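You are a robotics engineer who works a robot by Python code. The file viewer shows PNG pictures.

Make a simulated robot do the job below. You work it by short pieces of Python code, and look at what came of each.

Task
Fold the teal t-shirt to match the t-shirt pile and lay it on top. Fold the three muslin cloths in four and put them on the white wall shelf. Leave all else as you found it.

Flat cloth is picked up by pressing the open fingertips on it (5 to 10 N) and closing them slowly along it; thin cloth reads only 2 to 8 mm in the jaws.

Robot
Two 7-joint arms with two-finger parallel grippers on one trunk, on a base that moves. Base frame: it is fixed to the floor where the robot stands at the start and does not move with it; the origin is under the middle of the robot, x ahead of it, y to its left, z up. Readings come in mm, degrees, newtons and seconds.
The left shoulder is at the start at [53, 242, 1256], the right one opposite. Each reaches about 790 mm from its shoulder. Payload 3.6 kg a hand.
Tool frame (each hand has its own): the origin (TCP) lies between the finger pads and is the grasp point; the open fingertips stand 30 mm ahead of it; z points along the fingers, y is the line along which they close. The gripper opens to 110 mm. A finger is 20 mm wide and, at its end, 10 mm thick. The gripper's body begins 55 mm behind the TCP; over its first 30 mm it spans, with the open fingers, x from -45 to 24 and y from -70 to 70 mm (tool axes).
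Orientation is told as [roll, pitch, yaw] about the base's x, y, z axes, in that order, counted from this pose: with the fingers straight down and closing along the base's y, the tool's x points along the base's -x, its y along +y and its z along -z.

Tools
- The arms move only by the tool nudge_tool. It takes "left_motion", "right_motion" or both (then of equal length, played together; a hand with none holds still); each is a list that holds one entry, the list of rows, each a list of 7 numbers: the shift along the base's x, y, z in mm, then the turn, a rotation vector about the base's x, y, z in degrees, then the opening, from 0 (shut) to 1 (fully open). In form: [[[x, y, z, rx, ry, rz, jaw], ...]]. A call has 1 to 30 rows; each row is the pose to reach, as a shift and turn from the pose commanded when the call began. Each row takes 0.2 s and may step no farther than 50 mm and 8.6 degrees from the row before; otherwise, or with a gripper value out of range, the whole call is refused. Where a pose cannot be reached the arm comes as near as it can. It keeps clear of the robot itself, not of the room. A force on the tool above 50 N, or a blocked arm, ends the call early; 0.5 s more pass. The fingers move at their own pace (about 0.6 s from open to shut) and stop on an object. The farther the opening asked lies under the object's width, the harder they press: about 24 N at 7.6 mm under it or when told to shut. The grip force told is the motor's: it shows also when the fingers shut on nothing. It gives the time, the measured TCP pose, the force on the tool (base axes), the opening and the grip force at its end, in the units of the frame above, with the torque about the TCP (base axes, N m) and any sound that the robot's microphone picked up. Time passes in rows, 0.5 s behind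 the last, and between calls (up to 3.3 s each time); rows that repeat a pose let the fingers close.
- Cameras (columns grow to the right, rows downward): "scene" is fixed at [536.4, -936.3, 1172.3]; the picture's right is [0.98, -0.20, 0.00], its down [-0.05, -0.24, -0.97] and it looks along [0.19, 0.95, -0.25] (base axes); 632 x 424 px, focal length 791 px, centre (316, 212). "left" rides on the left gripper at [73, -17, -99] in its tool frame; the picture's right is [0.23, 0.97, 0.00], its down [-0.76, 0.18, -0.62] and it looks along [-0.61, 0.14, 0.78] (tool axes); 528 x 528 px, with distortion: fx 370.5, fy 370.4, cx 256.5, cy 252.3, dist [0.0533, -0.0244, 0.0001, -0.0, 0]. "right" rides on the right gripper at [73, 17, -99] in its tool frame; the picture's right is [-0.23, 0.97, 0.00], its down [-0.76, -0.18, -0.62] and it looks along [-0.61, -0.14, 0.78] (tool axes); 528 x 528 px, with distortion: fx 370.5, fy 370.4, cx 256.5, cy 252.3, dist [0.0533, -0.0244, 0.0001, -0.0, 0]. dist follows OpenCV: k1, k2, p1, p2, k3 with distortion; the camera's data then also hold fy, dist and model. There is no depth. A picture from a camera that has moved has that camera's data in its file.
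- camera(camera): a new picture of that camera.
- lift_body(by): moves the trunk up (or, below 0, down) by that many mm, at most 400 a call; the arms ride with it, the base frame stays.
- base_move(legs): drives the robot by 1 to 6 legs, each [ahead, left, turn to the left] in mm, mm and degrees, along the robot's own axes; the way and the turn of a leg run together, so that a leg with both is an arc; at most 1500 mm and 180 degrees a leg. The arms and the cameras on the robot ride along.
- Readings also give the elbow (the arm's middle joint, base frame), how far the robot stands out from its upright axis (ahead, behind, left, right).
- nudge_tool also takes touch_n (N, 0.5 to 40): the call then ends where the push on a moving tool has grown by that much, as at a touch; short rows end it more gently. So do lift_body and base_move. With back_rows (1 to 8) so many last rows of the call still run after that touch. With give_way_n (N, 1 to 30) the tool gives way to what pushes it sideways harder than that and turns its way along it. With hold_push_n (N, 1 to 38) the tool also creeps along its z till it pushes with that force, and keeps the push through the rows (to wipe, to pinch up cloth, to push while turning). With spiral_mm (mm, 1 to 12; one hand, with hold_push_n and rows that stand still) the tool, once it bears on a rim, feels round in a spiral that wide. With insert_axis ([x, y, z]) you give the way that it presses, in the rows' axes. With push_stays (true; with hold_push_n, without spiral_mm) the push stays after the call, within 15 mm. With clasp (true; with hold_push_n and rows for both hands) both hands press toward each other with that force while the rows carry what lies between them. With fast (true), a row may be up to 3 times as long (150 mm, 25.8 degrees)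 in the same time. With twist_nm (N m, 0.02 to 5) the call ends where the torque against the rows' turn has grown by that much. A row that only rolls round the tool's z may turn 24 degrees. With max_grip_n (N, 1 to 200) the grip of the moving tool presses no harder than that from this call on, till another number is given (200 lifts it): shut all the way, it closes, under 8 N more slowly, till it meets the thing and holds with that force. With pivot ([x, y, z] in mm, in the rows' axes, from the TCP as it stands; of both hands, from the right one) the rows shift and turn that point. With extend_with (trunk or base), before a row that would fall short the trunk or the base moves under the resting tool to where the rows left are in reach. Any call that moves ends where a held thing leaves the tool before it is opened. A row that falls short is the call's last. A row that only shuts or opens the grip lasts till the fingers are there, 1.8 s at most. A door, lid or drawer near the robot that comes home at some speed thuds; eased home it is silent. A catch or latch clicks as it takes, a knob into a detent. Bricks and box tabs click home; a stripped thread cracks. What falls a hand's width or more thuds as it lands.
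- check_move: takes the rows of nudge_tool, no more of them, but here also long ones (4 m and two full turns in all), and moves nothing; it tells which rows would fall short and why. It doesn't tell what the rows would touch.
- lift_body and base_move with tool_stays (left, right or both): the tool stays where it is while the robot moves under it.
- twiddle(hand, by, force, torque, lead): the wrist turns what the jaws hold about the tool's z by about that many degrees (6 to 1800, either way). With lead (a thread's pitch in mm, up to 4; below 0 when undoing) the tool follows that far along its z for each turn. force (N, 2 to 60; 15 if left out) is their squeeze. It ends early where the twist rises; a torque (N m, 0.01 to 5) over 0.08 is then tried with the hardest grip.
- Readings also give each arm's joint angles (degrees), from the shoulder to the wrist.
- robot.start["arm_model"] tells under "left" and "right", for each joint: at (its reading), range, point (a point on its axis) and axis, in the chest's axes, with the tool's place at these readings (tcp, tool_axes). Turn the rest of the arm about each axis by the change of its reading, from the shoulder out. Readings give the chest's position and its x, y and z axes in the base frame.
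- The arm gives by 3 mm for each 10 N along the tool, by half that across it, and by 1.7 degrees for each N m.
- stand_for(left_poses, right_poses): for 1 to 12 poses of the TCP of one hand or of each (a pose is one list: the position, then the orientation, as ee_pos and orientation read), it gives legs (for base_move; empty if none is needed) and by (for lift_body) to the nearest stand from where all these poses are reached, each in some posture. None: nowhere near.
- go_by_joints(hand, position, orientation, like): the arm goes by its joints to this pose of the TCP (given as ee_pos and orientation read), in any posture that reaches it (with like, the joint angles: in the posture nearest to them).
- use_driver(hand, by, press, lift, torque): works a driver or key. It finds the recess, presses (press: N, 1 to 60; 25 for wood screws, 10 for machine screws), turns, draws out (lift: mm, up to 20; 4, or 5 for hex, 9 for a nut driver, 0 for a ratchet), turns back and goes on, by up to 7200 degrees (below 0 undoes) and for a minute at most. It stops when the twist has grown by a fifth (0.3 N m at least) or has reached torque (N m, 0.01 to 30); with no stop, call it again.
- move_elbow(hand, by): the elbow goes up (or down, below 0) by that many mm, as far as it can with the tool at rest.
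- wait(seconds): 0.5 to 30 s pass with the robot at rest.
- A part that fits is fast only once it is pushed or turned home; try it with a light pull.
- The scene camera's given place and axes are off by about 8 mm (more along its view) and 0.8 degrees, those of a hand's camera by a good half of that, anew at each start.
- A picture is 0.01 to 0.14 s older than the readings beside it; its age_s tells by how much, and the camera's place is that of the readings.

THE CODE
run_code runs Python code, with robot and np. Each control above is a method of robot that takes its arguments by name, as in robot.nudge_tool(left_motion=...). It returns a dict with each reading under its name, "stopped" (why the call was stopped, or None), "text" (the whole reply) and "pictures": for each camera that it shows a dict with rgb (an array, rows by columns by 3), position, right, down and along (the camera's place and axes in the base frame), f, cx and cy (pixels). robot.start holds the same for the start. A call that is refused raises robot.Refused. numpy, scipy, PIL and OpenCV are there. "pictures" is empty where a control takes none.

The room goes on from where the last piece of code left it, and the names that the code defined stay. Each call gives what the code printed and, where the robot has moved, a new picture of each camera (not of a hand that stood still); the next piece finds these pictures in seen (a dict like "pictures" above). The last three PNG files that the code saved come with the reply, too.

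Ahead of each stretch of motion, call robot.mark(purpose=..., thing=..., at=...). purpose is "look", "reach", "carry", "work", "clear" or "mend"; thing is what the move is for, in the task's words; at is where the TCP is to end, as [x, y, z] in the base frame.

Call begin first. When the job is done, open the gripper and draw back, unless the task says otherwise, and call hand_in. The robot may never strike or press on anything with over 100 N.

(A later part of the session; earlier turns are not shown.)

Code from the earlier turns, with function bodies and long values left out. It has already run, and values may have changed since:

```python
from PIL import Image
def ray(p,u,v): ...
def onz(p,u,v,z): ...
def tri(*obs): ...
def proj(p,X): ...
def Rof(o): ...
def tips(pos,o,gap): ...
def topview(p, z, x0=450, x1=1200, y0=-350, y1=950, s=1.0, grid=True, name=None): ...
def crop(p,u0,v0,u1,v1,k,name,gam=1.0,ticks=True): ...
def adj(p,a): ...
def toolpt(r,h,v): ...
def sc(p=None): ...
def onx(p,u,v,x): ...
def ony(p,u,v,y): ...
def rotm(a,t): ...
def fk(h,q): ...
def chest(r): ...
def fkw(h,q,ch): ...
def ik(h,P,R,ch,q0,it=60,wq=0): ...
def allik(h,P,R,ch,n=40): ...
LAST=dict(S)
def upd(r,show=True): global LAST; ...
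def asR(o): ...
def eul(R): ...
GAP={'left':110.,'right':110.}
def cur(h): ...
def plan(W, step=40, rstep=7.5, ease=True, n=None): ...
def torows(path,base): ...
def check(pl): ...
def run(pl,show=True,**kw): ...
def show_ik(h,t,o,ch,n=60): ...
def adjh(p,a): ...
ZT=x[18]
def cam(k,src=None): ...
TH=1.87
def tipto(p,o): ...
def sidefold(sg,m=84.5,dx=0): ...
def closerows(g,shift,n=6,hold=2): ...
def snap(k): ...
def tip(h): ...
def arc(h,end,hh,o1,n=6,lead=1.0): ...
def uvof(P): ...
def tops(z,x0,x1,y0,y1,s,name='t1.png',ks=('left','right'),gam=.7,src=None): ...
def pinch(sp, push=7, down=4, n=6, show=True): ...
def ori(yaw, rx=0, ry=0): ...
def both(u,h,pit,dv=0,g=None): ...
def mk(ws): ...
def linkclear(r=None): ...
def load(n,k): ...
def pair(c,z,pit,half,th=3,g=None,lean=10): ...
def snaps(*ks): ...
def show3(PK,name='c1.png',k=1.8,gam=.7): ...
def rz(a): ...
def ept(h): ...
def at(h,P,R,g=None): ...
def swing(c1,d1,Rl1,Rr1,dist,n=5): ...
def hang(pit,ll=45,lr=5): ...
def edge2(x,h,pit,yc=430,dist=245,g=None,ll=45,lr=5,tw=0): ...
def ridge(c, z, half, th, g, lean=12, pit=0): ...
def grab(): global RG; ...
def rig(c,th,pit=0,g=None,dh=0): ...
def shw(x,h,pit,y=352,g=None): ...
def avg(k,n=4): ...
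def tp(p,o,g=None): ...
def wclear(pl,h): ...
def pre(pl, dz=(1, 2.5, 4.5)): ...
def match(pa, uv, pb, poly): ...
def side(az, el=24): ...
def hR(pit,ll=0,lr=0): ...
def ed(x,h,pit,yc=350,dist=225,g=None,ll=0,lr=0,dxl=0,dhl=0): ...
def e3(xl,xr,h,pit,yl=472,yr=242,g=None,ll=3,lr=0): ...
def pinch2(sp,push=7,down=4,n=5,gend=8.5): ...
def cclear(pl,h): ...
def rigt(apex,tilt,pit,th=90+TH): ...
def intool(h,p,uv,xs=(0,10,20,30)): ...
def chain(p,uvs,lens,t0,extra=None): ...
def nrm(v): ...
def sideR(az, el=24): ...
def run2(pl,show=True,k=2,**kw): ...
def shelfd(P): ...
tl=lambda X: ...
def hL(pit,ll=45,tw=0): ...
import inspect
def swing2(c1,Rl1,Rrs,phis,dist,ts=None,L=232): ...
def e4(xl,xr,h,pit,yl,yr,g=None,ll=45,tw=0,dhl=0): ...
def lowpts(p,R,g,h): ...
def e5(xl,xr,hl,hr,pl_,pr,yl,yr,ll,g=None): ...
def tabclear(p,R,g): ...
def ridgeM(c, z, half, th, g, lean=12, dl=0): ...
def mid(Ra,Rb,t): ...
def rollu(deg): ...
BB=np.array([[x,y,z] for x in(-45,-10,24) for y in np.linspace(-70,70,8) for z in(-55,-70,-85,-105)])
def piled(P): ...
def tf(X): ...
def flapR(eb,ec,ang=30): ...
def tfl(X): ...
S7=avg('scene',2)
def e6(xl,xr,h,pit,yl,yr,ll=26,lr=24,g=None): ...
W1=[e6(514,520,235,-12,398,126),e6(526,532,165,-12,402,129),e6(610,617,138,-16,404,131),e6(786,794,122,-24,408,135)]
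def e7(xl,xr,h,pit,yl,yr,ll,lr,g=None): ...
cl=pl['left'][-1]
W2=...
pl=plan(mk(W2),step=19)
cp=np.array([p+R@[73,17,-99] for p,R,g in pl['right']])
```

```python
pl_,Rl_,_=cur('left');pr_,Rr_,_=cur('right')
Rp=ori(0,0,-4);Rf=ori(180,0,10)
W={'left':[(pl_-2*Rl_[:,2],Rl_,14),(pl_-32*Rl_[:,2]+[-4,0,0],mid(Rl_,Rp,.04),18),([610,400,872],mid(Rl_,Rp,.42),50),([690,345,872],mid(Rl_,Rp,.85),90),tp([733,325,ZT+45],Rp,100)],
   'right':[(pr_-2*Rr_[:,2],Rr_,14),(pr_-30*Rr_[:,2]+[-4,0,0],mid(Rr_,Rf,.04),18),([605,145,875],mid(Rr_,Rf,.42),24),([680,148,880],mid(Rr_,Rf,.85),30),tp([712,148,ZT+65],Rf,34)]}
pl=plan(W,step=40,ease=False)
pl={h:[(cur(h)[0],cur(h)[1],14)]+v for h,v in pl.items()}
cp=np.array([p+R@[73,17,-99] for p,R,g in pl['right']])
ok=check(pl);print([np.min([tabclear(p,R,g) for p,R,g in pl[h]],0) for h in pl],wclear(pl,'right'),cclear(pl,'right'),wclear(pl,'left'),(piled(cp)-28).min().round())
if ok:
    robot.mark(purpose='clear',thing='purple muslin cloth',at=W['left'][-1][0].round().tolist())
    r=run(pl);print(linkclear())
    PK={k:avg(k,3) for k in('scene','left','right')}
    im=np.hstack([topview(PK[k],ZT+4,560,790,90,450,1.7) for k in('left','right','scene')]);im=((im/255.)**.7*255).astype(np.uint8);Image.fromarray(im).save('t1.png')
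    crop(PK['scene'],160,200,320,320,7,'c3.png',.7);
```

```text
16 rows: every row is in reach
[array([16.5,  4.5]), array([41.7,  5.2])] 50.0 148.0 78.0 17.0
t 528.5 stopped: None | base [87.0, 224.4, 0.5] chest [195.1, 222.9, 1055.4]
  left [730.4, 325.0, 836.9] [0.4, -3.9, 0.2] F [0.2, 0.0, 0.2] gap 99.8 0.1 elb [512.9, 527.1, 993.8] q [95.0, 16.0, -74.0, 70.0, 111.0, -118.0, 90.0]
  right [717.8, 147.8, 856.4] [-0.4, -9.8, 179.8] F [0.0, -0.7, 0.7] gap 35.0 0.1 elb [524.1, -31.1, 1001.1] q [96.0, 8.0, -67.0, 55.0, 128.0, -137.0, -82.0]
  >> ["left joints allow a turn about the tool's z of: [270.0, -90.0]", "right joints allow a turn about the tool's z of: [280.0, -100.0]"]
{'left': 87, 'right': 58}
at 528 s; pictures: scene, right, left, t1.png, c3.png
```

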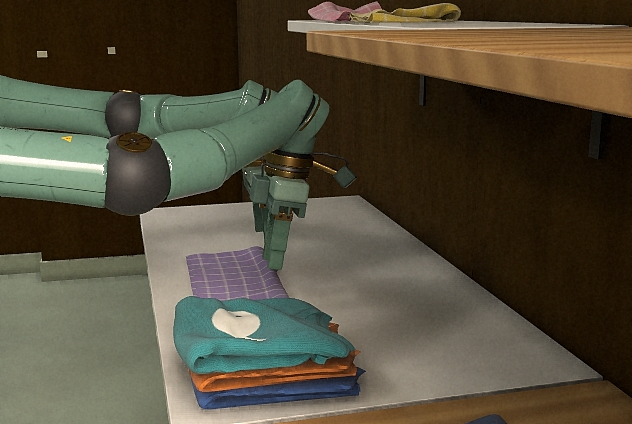

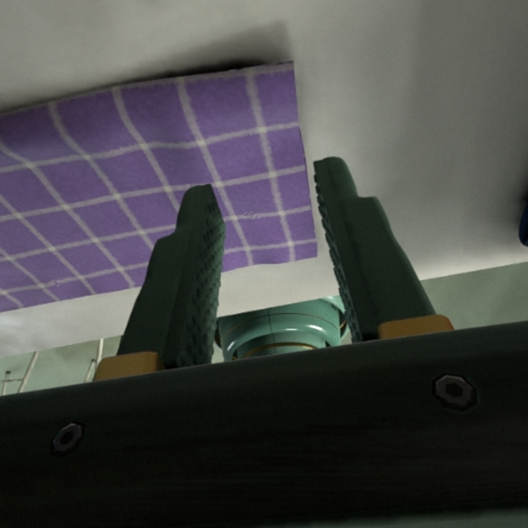

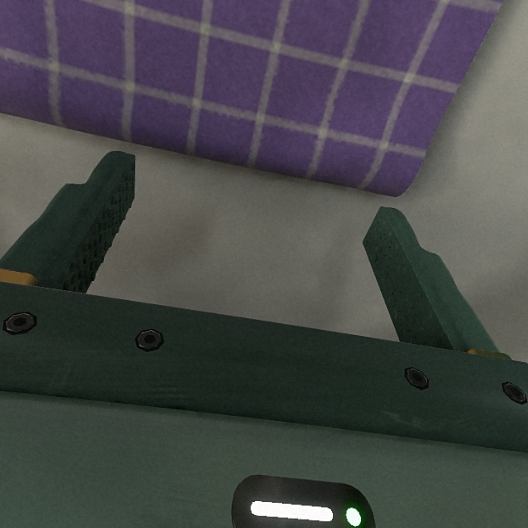

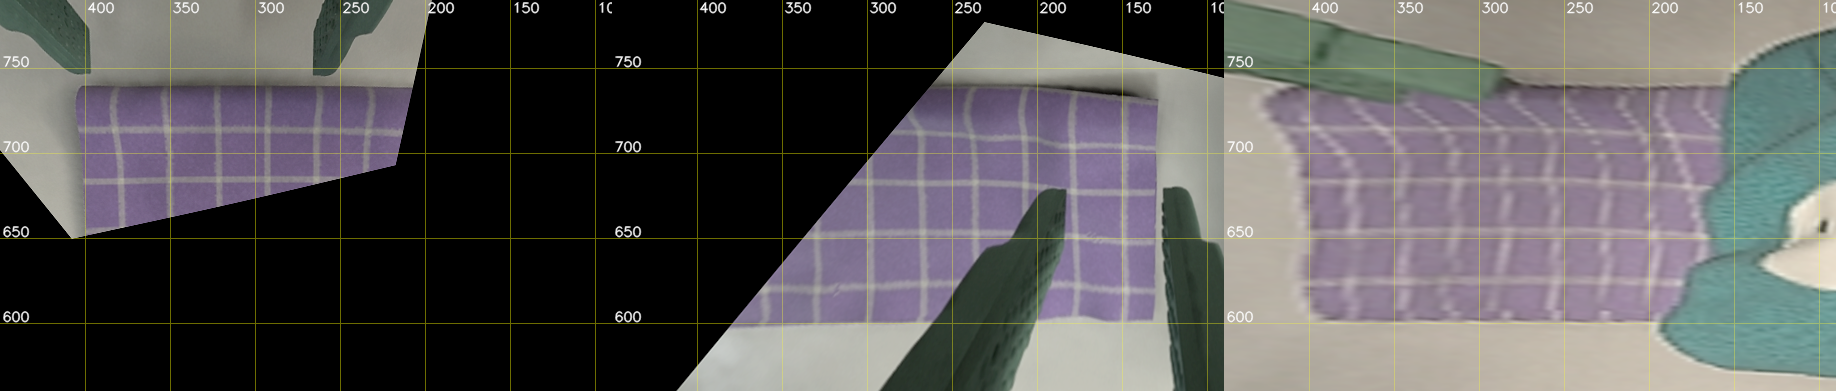

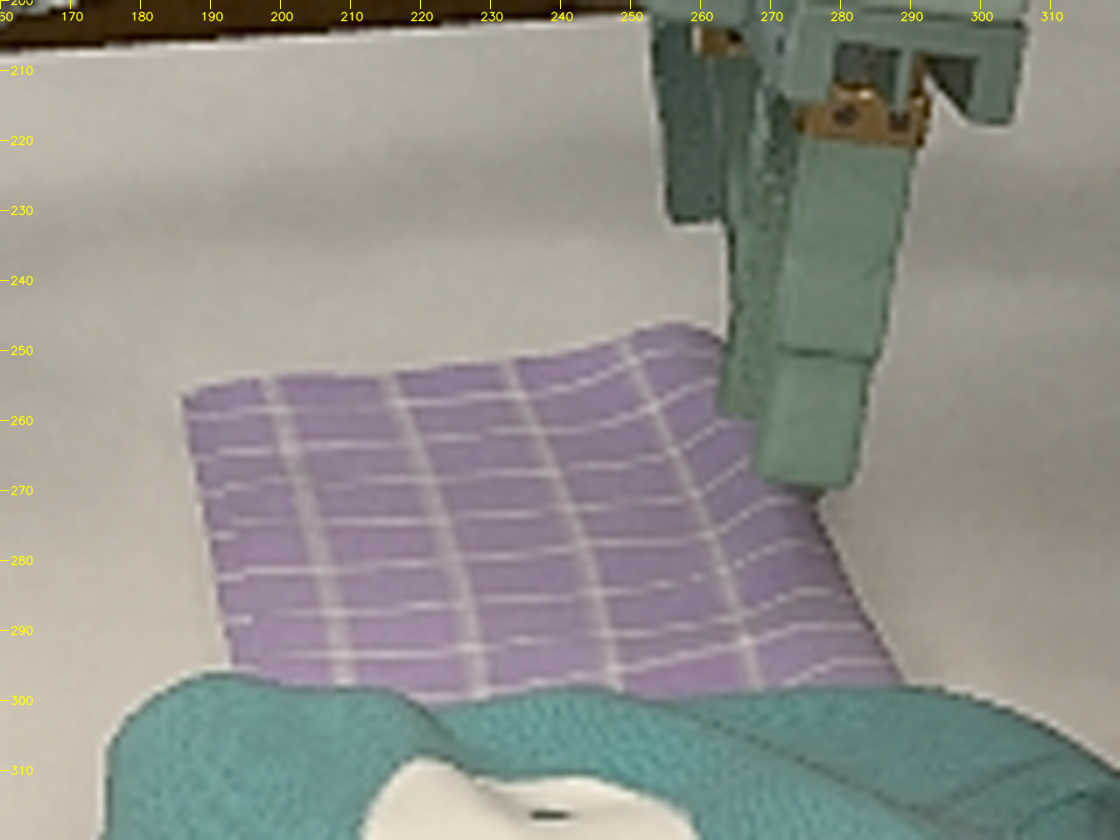

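```python
robot.mark(purpose='work',thing='purple muslin cloth',at=[734,322,796])
p0,R0,_=cur('left');Ru=ori(0,0,0)
ws=[tp([733.5,323,ZT+28],ori(0,0,-2),100),tp([734,322,ZT+13],Ru,100)]
r=run({'left':ws},show=False);p0=cur('left')[0]
rows=[[0,0,-z,0,0,0,100/110] for z in(4,7,9,11,12.5,14,15.5,17)]+[[0,0,-10,0,0,0,100/110],[0,0,8,0,0,0,95/110]]
r=upd(robot.nudge_tool(left_motion=[rows],touch_n=9,back_rows=2));GAP['left']=95
PK={k:avg(k,3) for k in('scene','left','right')}
crop(PK['scene'],160,200,320,320,7,'c3.png',.7);crop(PK['right'],220,40,360,280,4.5,'c2.png',.6);
```

```text
t 532.4 stopped: None | base [87.0, 224.4, 0.5] chest [195.0, 222.8, 1055.4]
  left [731.6, 322.4, 811.0] [-0.1, 0.1, -0.4] F [0.2, -0.3, 0.2] gap 94.8 0.0 elb [513.9, 512.8, 983.0] q [93.0, 14.0, -73.0, 64.0, 111.0, -117.0, 86.0]
  right [717.6, 147.7, 856.7] [-0.4, -9.8, 179.7] F [-0.1, -0.6, 1.0] gap 35.0 0.0 elb [524.1, -31.1, 1001.1] q [96.0, 8.0, -67.0, 55.0, 128.0, -137.0, -82.0]
  >> ["left joints allow a turn about the tool's z of: [260.0, -90.0]", 'a touch in row 9; it went on from row 10']
at 532 s; pictures: scene, left, c3.png, c2.png
```

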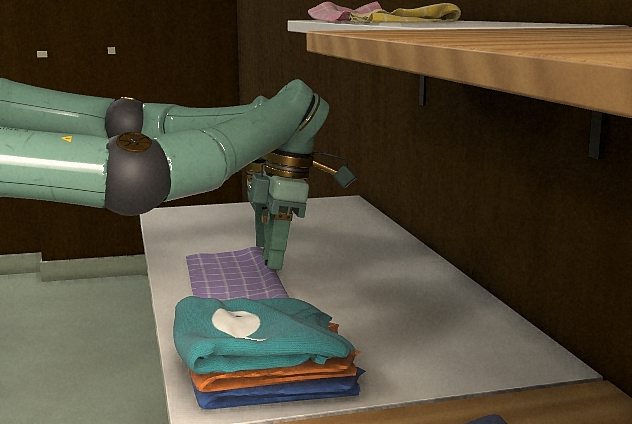

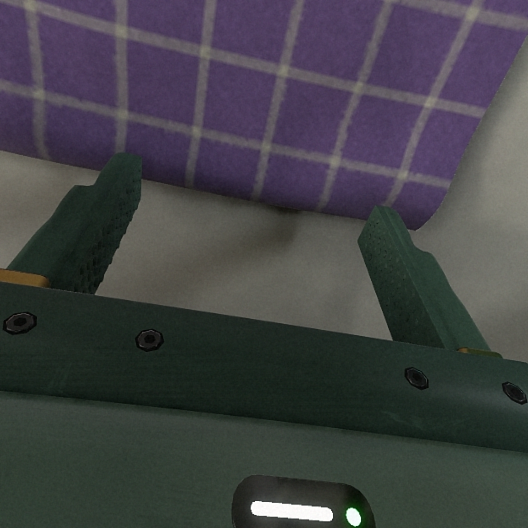

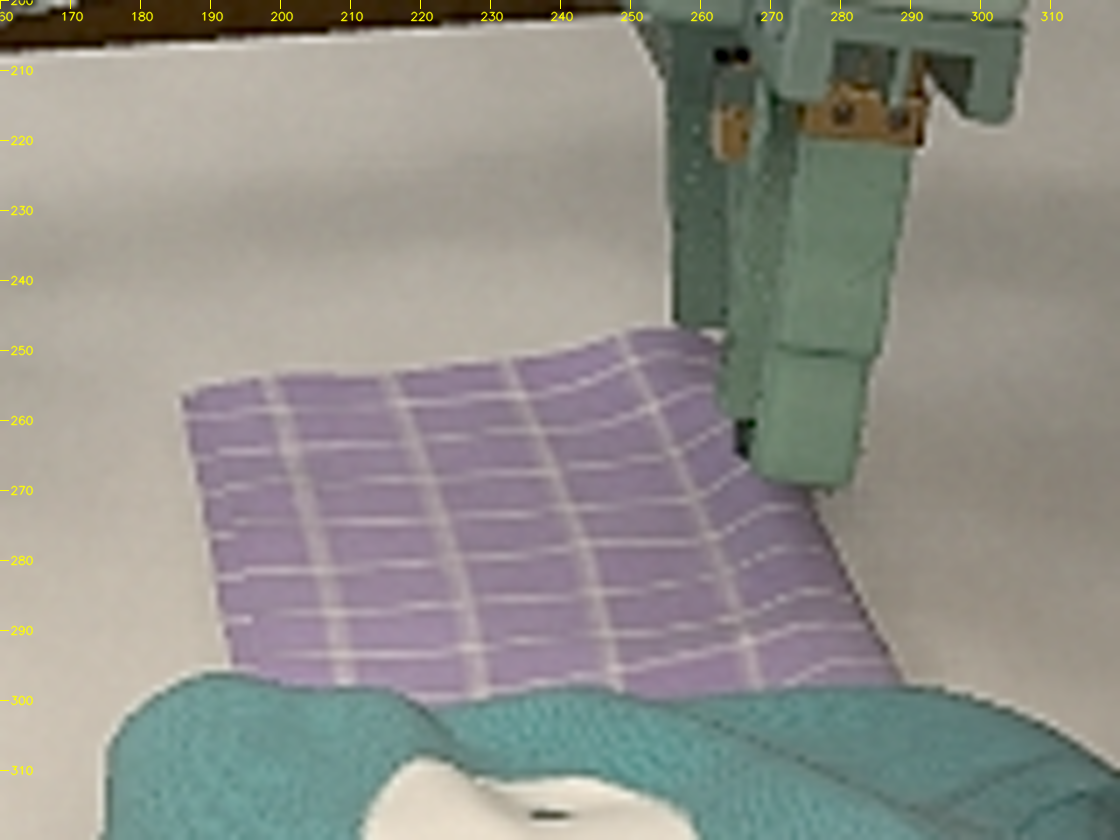

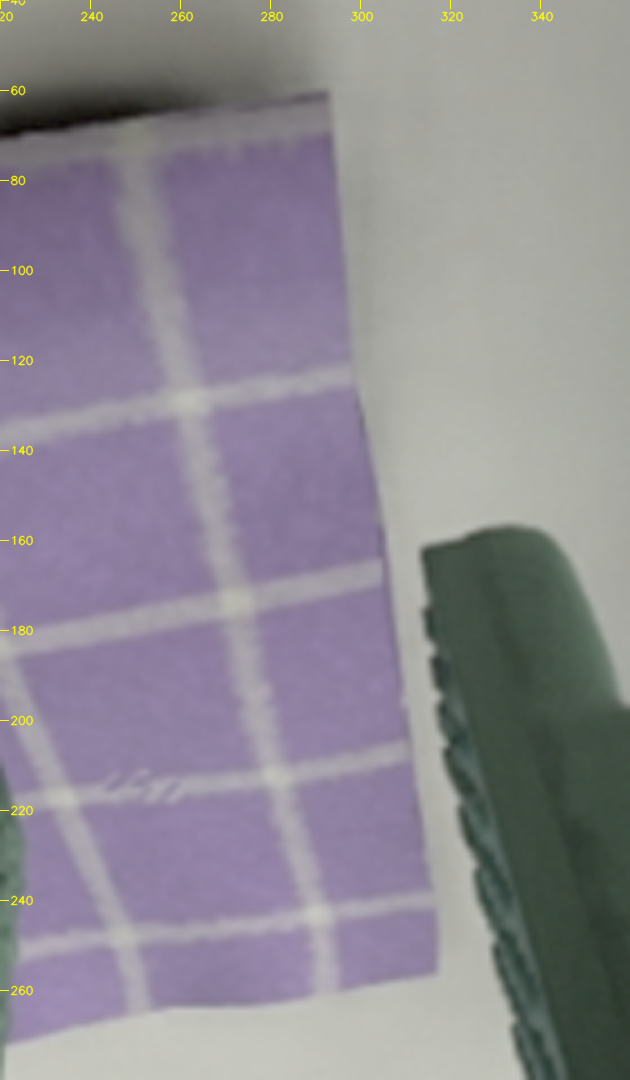

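```python
u3=np.array([1.,0,0]);n3=np.array([0,1.,0]);nn=n3[:2]
Rn=rollu(4)@ori(0,0,-15);Rf=rollu(4)@ori(180,0,10)
W={'left':[tp([690,280,ZT+50],ori(0,1,-6),70),tp([630,175,ZT+48],Rn,40),tp([622,142,ZT+16],Rn,36)],
   'right':[tp([712,147,ZT+58],Rf,35),tp([709,146,ZT+45],Rf,36),tp([707,145,ZT+18],Rf,36)]}
pl=plan(W,step=30)
if check(pl):
    robot.mark(purpose='reach',thing='purple muslin cloth',at=W['left'][-1][0].round().tolist())
    r=run(pl)
    PK={k:avg(k,3) for k in('scene','left','right')}
    crop(PK['left'],170,90,370,320,4,'c1.png',.6);crop(PK['right'],170,90,370,320,4,'c2.png',.5)
```

```text
10 rows: every row is in reach
t 534.9 stopped: None | base [87.0, 224.4, 0.5] chest [195.0, 222.7, 1055.1]
  left [612.6, 139.4, 807.8] [4.1, -15.0, -0.6] F [0.3, 0.1, 0.3] gap 36.8 0.0 elb [514.0, 411.8, 989.1] q [95.0, -5.0, -88.0, 82.0, 102.0, -116.0, 124.0]
  right [714.1, 143.6, 810.5] [-4.1, -10.0, -179.1] F [0.0, -0.7, 0.7] gap 35.0 0.1 elb [516.0, -41.9, 965.9] q [89.0, 9.0, -63.0, 57.0, 119.0, -131.0, -89.0]
  >> ["left joints allow a turn about the tool's z of: [300.0, -50.0]", "right joints allow a turn about the tool's z of: [290.0, -90.0]"]
at 535 s; pictures: scene, right, left, c1.png, c2.png
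```

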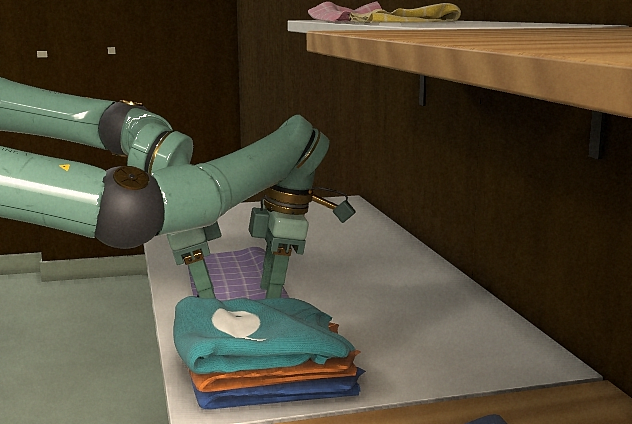

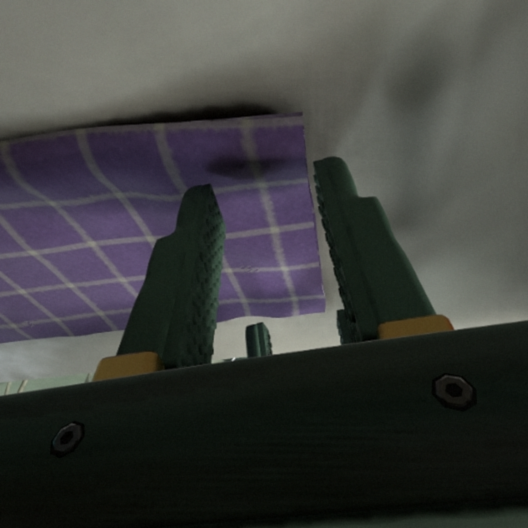

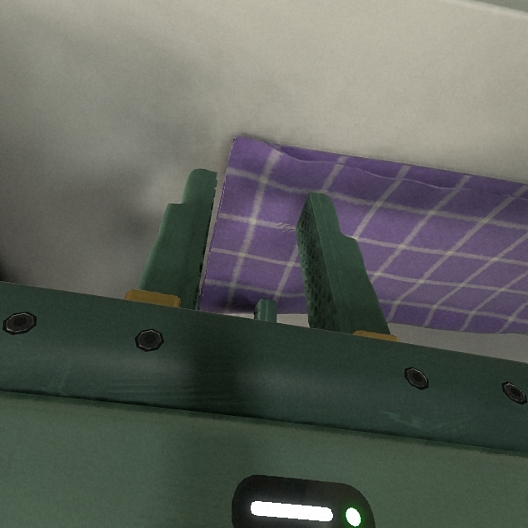

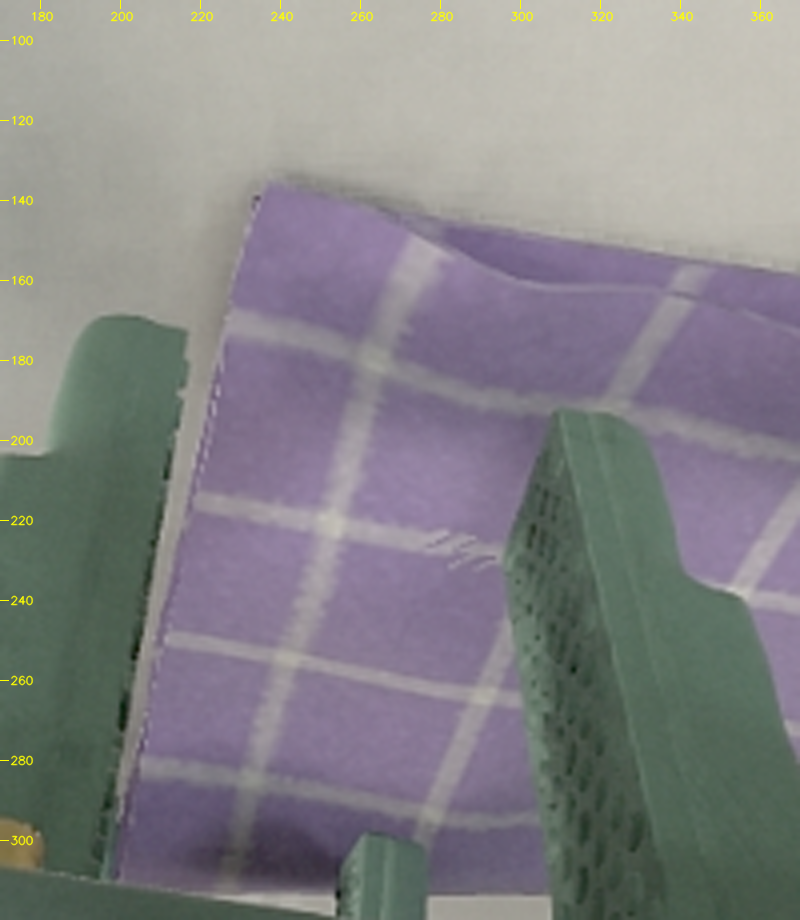

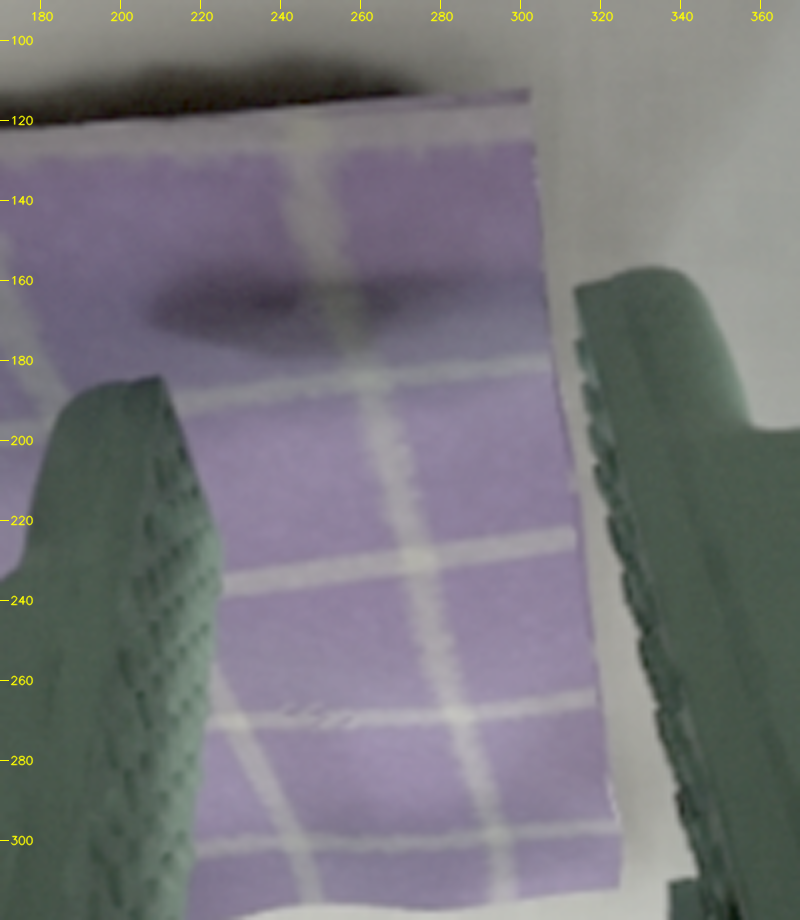

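```python
print([onz(PK['left'],u,v,ZT+1).round(1) for u,v in((235,137),(226,170),(217,215))],tip('left').round(1),[onz(PK['right'],u,v,ZT+3).round(1) for u,v in((307,181),(313,224))],tip('right').round(1))
robot.mark(purpose='work',thing='purple muslin cloth',at=[613,154,795])
z0={h:(np.array(LAST[h+'_force']),np.array(LAST[h+'_wrist_torque'])) for h in('left','right')}
def share(r):
    for h in z0:
        df=np.array(r[h+'_force'])-z0[h][0];dt=np.array(r[h+'_wrist_torque'])-z0[h][1]
        print(h,r[h+'_ee_pos'],'dF',df.round(1),'dT',dt.round(2),'load offset y',round((dt[0]*1000-30*df[1])/max(df[2],.5),1),'gap',r[h+'_finger_gap'],r[h+'_finger_force'])
mo={h+'_motion':[[[0,0.5,-d*min(1,i/2),0,0,0,36/110] for i in range(1,7)]] for h,d in(('left',8),('right',9))}
r=upd(robot.nudge_tool(**mo,hold_push_n=8),False);share(r)
PK={k:avg(k,2) for k in('left','right')}
crop(PK['left'],170,90,370,320,3.5,'c1.png',.6);crop(PK['right'],170,90,370,320,3.5,'c2.png',.5);
```

```text
[array([601.9, 128.2, 763.8]), array([619.2, 127.3, 763.8]), array([648.6, 127.4, 763.8])] [622.3 141.7 779.5] [array([701.3, 129.9, 765.8]), array([676.8, 130. , 765.8])] [706.9 145.4 781.4]
left [614.2, 140.6, 794.1] dF [-0.9  2.2  9.3] dT [-0.12 -0.02 -0.01] load offset y -20.0 gap 36.2 0.1
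right [713.4, 143.6, 797.9] dF [ 4.2 -1.4  7.6] dT [-0.15 -0.17  0.08] load offset y -14.2 gap 35.0 0.1
at 536 s; pictures: scene, right, left, c1.png, c2.png
```

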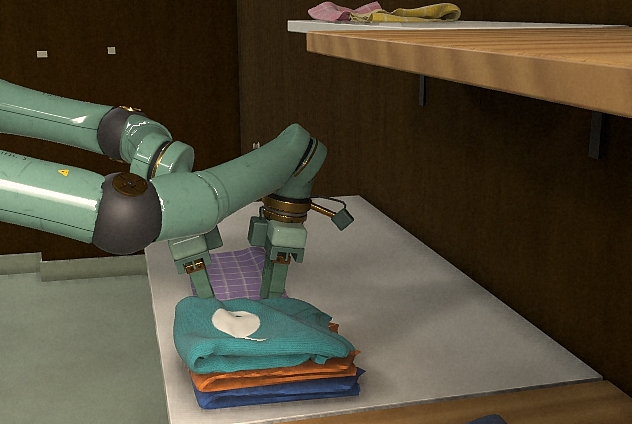

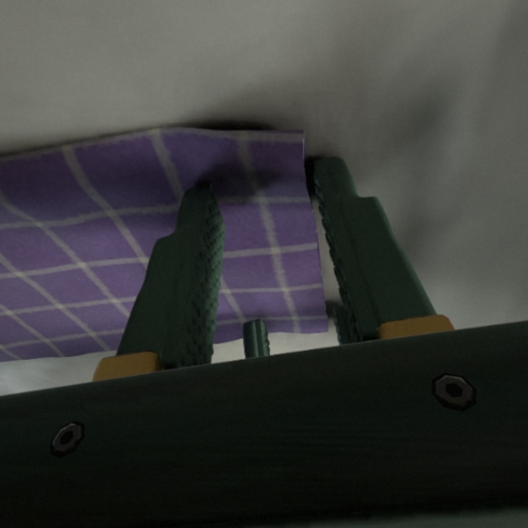

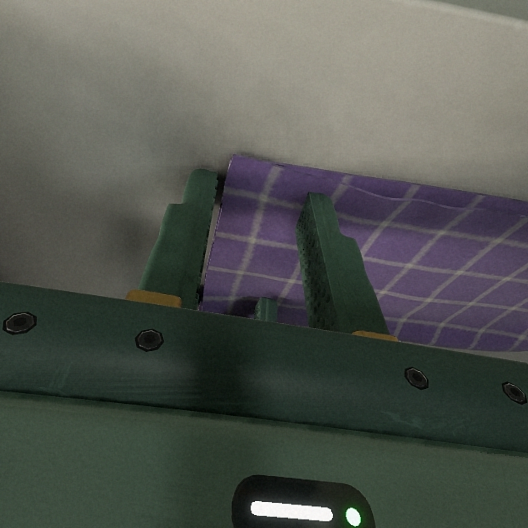

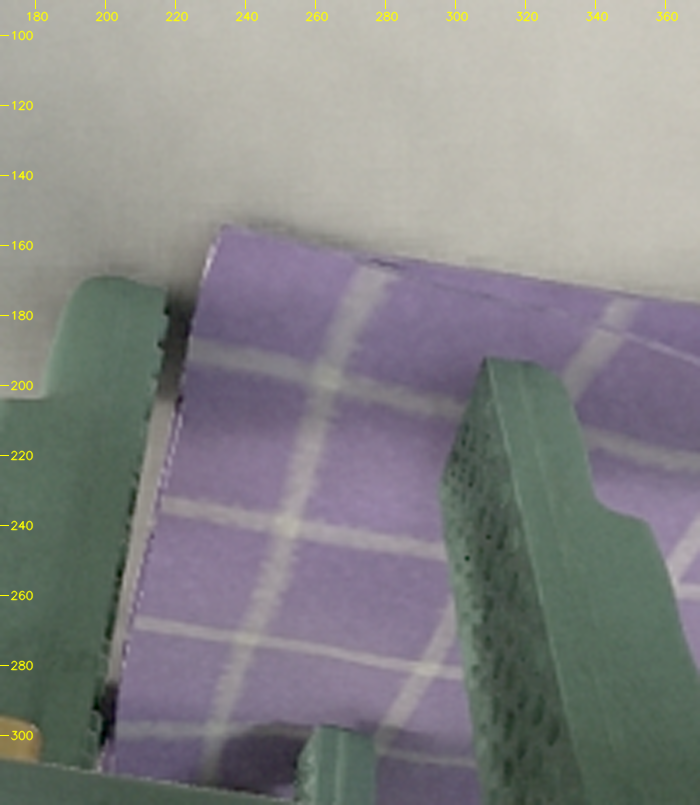

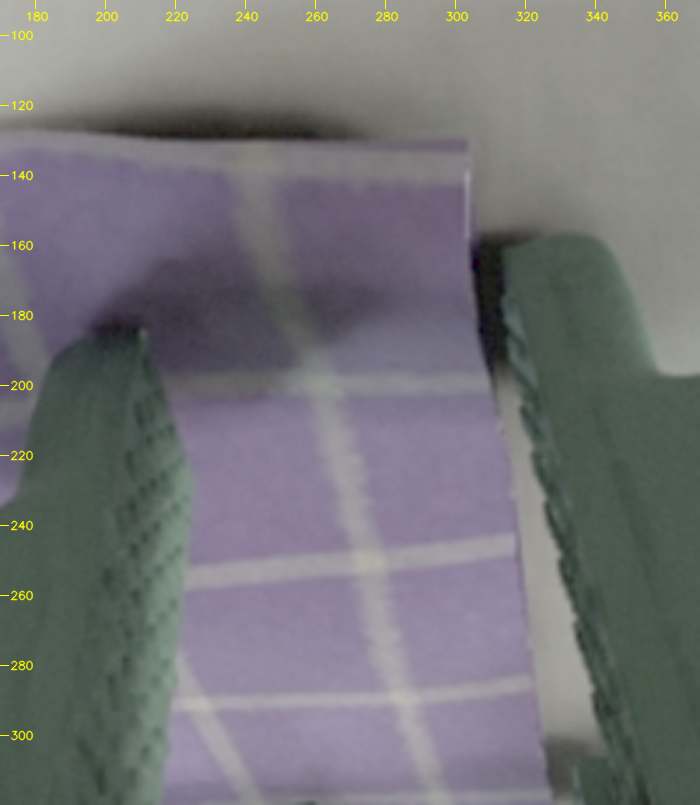

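```python
n=8;mo={}
for h,r0 in(('left',-1.7),('right',-1.3)):
    p0,R0,_=cur(h);t0=tip(h);ws=[]
    for i in range(0,n+1):
        f=i/n;R=rollu(r0+2.2*f**1.5)@R0;ws.append((tipto(t0+13.5*f*n3+[0,0,-.5],R),R,36+(9-36)*f))
    mo[h+'_motion']=[torows(ws,cur(h))];GAP[h]=9
r=upd(robot.nudge_tool(**mo,hold_push_n=8),False);share(r)
PK={k:avg(k,2) for k in('scene','left','right')}
crop(PK['left'],170,90,370,320,4,'c1.png',.6);crop(PK['right'],170,90,370,320,4,'c2.png',.5);crop(PK['scene'],175,240,300,310,9,'c3.png',.6);
```

```text
Traceback (most recent call last):
  File "code229", line 7, in <module>
    r=upd(robot.nudge_tool(**mo,hold_push_n=8),False);share(r)
          ~~~~~~~~~~~~~~~~^^^^^^^^^^^^^^^^^^^^
Refused: row 1 steps farther than a row can; nothing moved
at 536 s; pictures: scene
```

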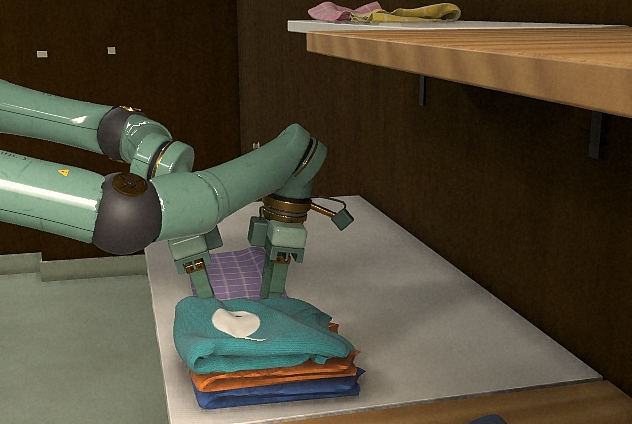

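```python
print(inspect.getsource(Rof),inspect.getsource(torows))
import types
used=set()
for k,f in list(globals().items()):
    if isinstance(f,types.FunctionType) and f.__globals__ is globals():
        for c in [f.__code__]+[c for c in f.__code__.co_consts if isinstance(c,types.CodeType)]:
            used|={(n) for n in c.co_names if n in globals() and not callable(globals()[n]) and not isinstance(globals()[n],types.ModuleType)}
print(sorted(used))
```

```text
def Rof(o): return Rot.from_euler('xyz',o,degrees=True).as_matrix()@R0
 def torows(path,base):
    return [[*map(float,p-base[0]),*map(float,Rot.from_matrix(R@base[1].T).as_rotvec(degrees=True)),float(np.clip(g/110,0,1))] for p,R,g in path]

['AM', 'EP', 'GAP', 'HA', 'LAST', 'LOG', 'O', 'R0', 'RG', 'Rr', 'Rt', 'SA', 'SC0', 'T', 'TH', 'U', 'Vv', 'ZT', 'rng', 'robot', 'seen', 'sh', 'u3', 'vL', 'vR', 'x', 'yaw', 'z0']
at 536 s; pictures: none, as the robot has not moved
```

```python
R0=np.diag([-1.,1,-1])
print(tip('left').round(1),tip('right').round(1),cur('left')[1][:,2].round(2),cur('right')[1][:,2].round(2))
def sweep(rolls,g0=36,g1=9,n=8,shift=13.5,push=8):
    mo={}
    for h,ra in rolls.items():
        Rc=cur(h)[1];tc=tip(h);ws=[]
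        for i in range(0,n+1):
            f=i/n;Ri=rollu(ra+2.2*f**1.5)@Rc;ws.append((tipto(tc+shift*f*n3+[0,0,-.5],Ri),Ri,g0+(g1-g0)*f))
        mo[h+'_motion']=[torows(ws,cur(h))]
    r=upd(robot.nudge_tool(**mo,hold_push_n=push),False)
    for h in rolls: GAP[h]=g1
    return r
r=sweep({'left':-1.7,'right':-1.3});share(r)
PK={k:avg(k,2) for k in('scene','left','right')}
crop(PK['left'],170,90,370,320,4,'c1.png',.6);crop(PK['right'],170,90,370,320,4,'c2.png',.5);crop(PK['scene'],175,240,300,310,9,'c3.png',.6);
```

```text
[622.  142.5 765.2] [708.4 145.4 768.4] [ 0.26  0.06 -0.96] [-0.17  0.06 -0.98]
left [613.8, 153.1, 794.4] dF [-0.2 -1.5  5.6] dT [ 0.05 -0.01  0.01] load offset y 17.0 gap 9.2 3.7
right [713.1, 156.8, 797.9] dF [-1.1 -1.3  6.3] dT [ 0.03 -0.01  0.01] load offset y 11.0 gap 11.0 6.9
at 539 s; pictures: scene, right, left, c1.png, c2.png, c3.png
```

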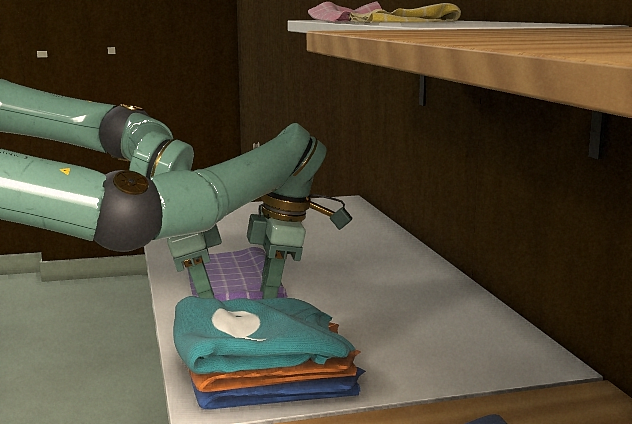

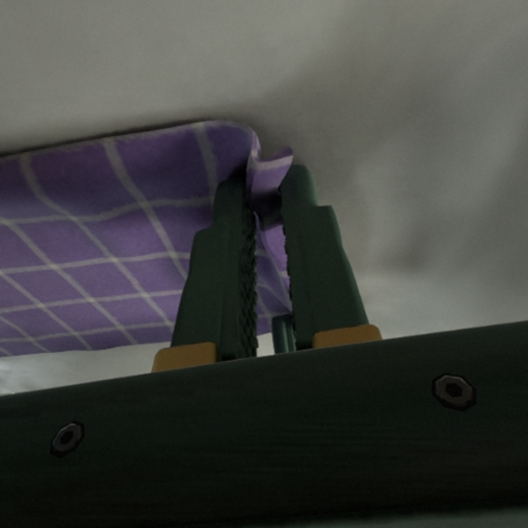

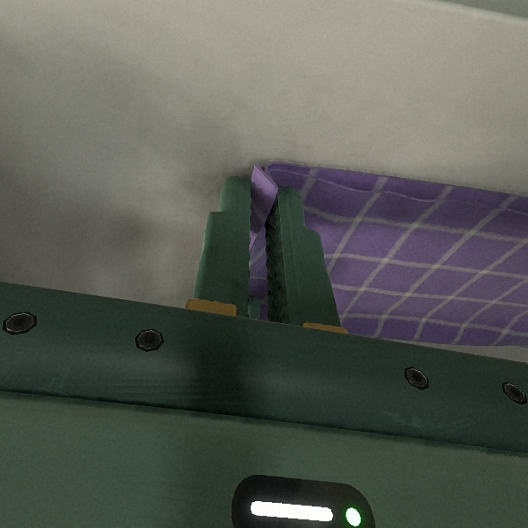

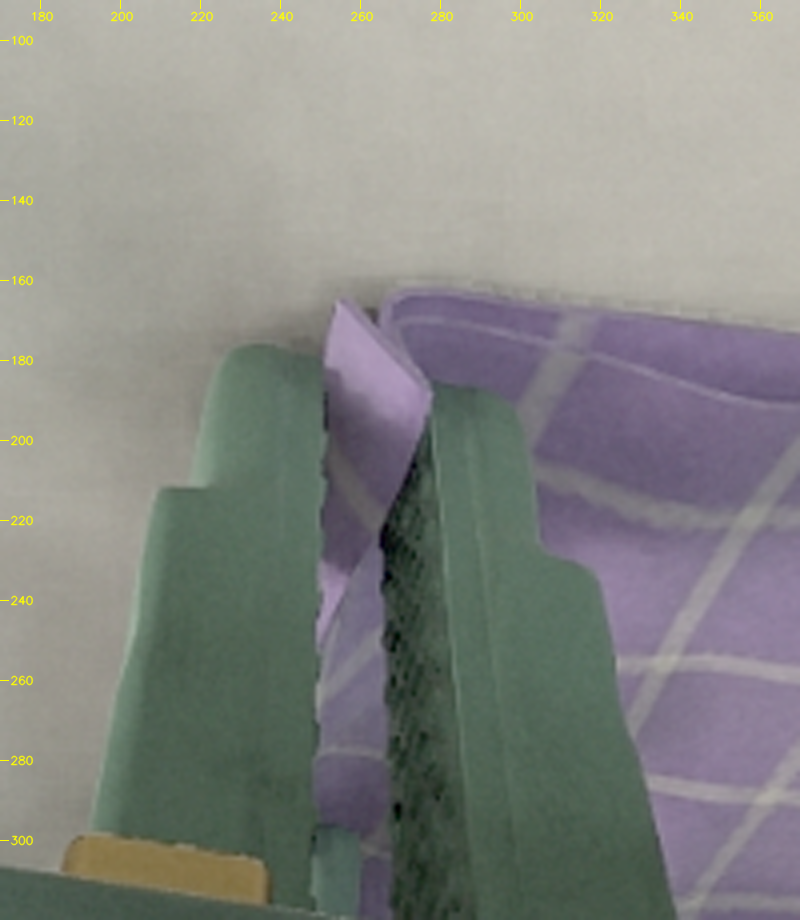

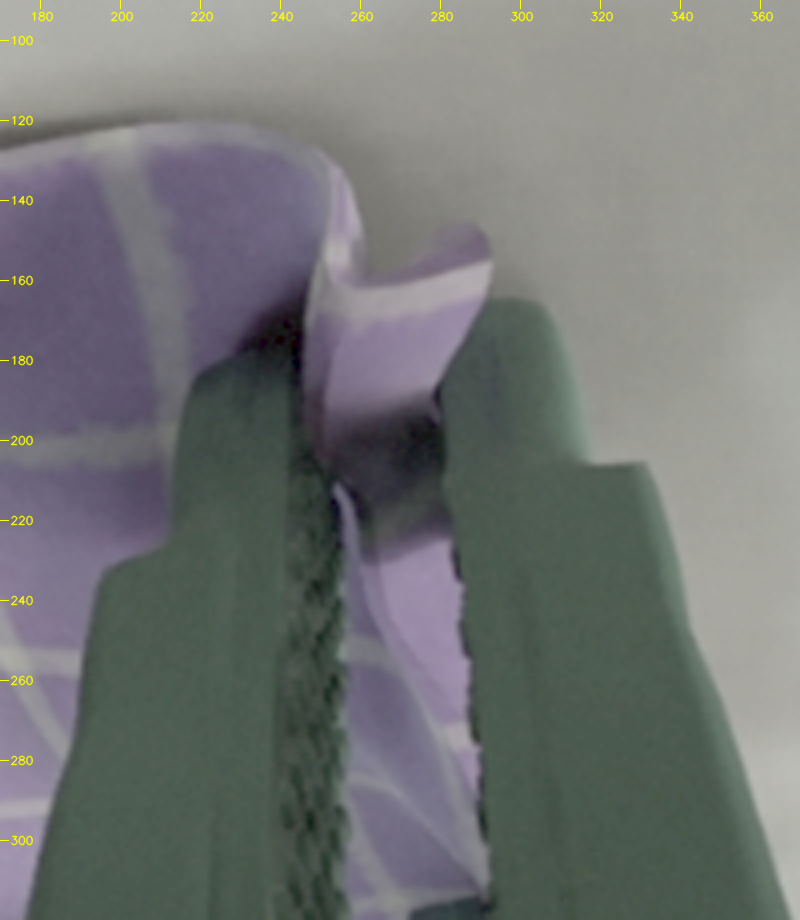

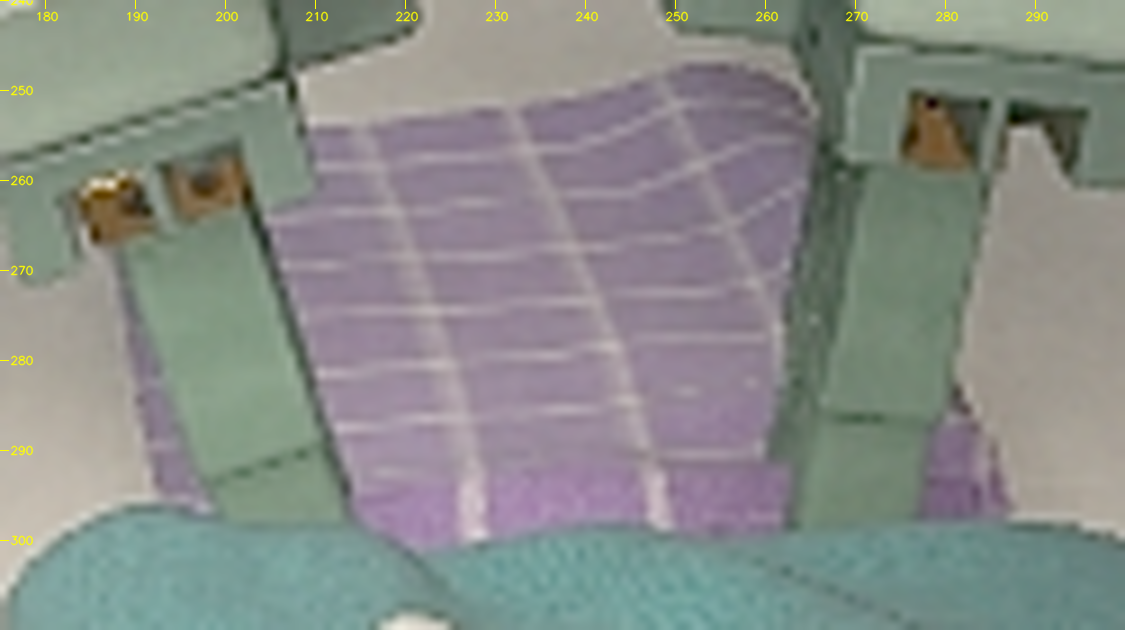

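```python
robot.mark(purpose='carry',thing='purple muslin cloth',at=[590,185,892])
r=upd(robot.nudge_tool(**{h+'_motion':[[[0,0,z,0,0,0,0] for z in(0,0.5,1.5,3,4)]] for h in('left','right')},max_grip_n=16));GAP['left']=GAP['right']=0
RG=dict(half=42.5,Rl=ori(180,0,13),Rr=ori(0,0,-12))
W=[rig([660,165,ZT+40],182),rig([645,188,ZT+100],180,-3)]
W2=[rig([624,220,ZT+195],170,-10),rig([605,230,ZT+265],150,-15),rig([590,195,ZT+292],120,-15),rig([578,138,ZT+296],90+TH,-15)]
pl=plan(mk(W),step=25);pl2=plan(mk(W+W2),step=35);ok=check(pl) and check(pl2);print(wclear(pl2,'right'),cclear(pl2,'right'))
if ok and min(r['left_finger_force'],r['right_finger_force'])>6:
    r=run(pl)
    PK={k:avg(k,2) for k in('scene','left','right')}
    crop(PK['left'],150,40,390,280,4,'c1.png',.6);crop(PK['scene'],160,190,300,310,7,'c3.png',.7);
```

```text
t 540.5 stopped: None | base [87.0, 224.4, 0.5] chest [194.7, 222.8, 1055.3]
  left [614.8, 153.5, 795.7] [4.4, -15.0, -1.0] F [-0.3, 0.0, 0.0] gap 5.2 15.1 elb [515.2, 424.9, 982.0] q [94.0, -2.0, -88.0, 84.0, 100.0, -115.0, 123.0]
  right [712.4, 156.6, 798.8] [-4.8, -10.1, -179.3] F [-0.5, -0.6, 1.9] gap 9.8 14.1 elb [515.2, -31.9, 959.1] q [88.0, 8.0, -63.0, 56.0, 117.0, -128.0, -90.0]
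  >> ["left joints allow a turn about the tool's z of: [290.0, -50.0]", "right joints allow a turn about the tool's z of: [290.0, -90.0]"]
6 rows: every row is in reach
19 rows: every row is in reach
35.0 49.0
t 542.2 stopped: None | base [87.0, 224.4, 0.5] chest [194.5, 222.7, 1056.5]
  left [594.8, 188.2, 888.9] [0.3, -15.8, -0.2] F [0.3, 0.0, 0.4] gap 5.0 14.6 elb [524.1, 474.9, 1042.9] q [105.0, 7.0, -84.0, 100.0, 113.0, -119.0, 131.0]
  right [692.4, 187.9, 894.8] [-0.4, -8.8, -179.7] F [0.3, -0.6, 0.3] gap 8.8 13.9 elb [527.0, -20.1, 1024.1] q [100.0, 6.0, -70.0, 61.0, 135.0, -139.0, -72.0]
  >> ["left joints allow a turn about the tool's z of: [320.0, -50.0]", "right joints allow a turn about the tool's z of: [280.0, -110.0]"]
at 542 s; pictures: scene, right, left, c1.png, c3.png
```

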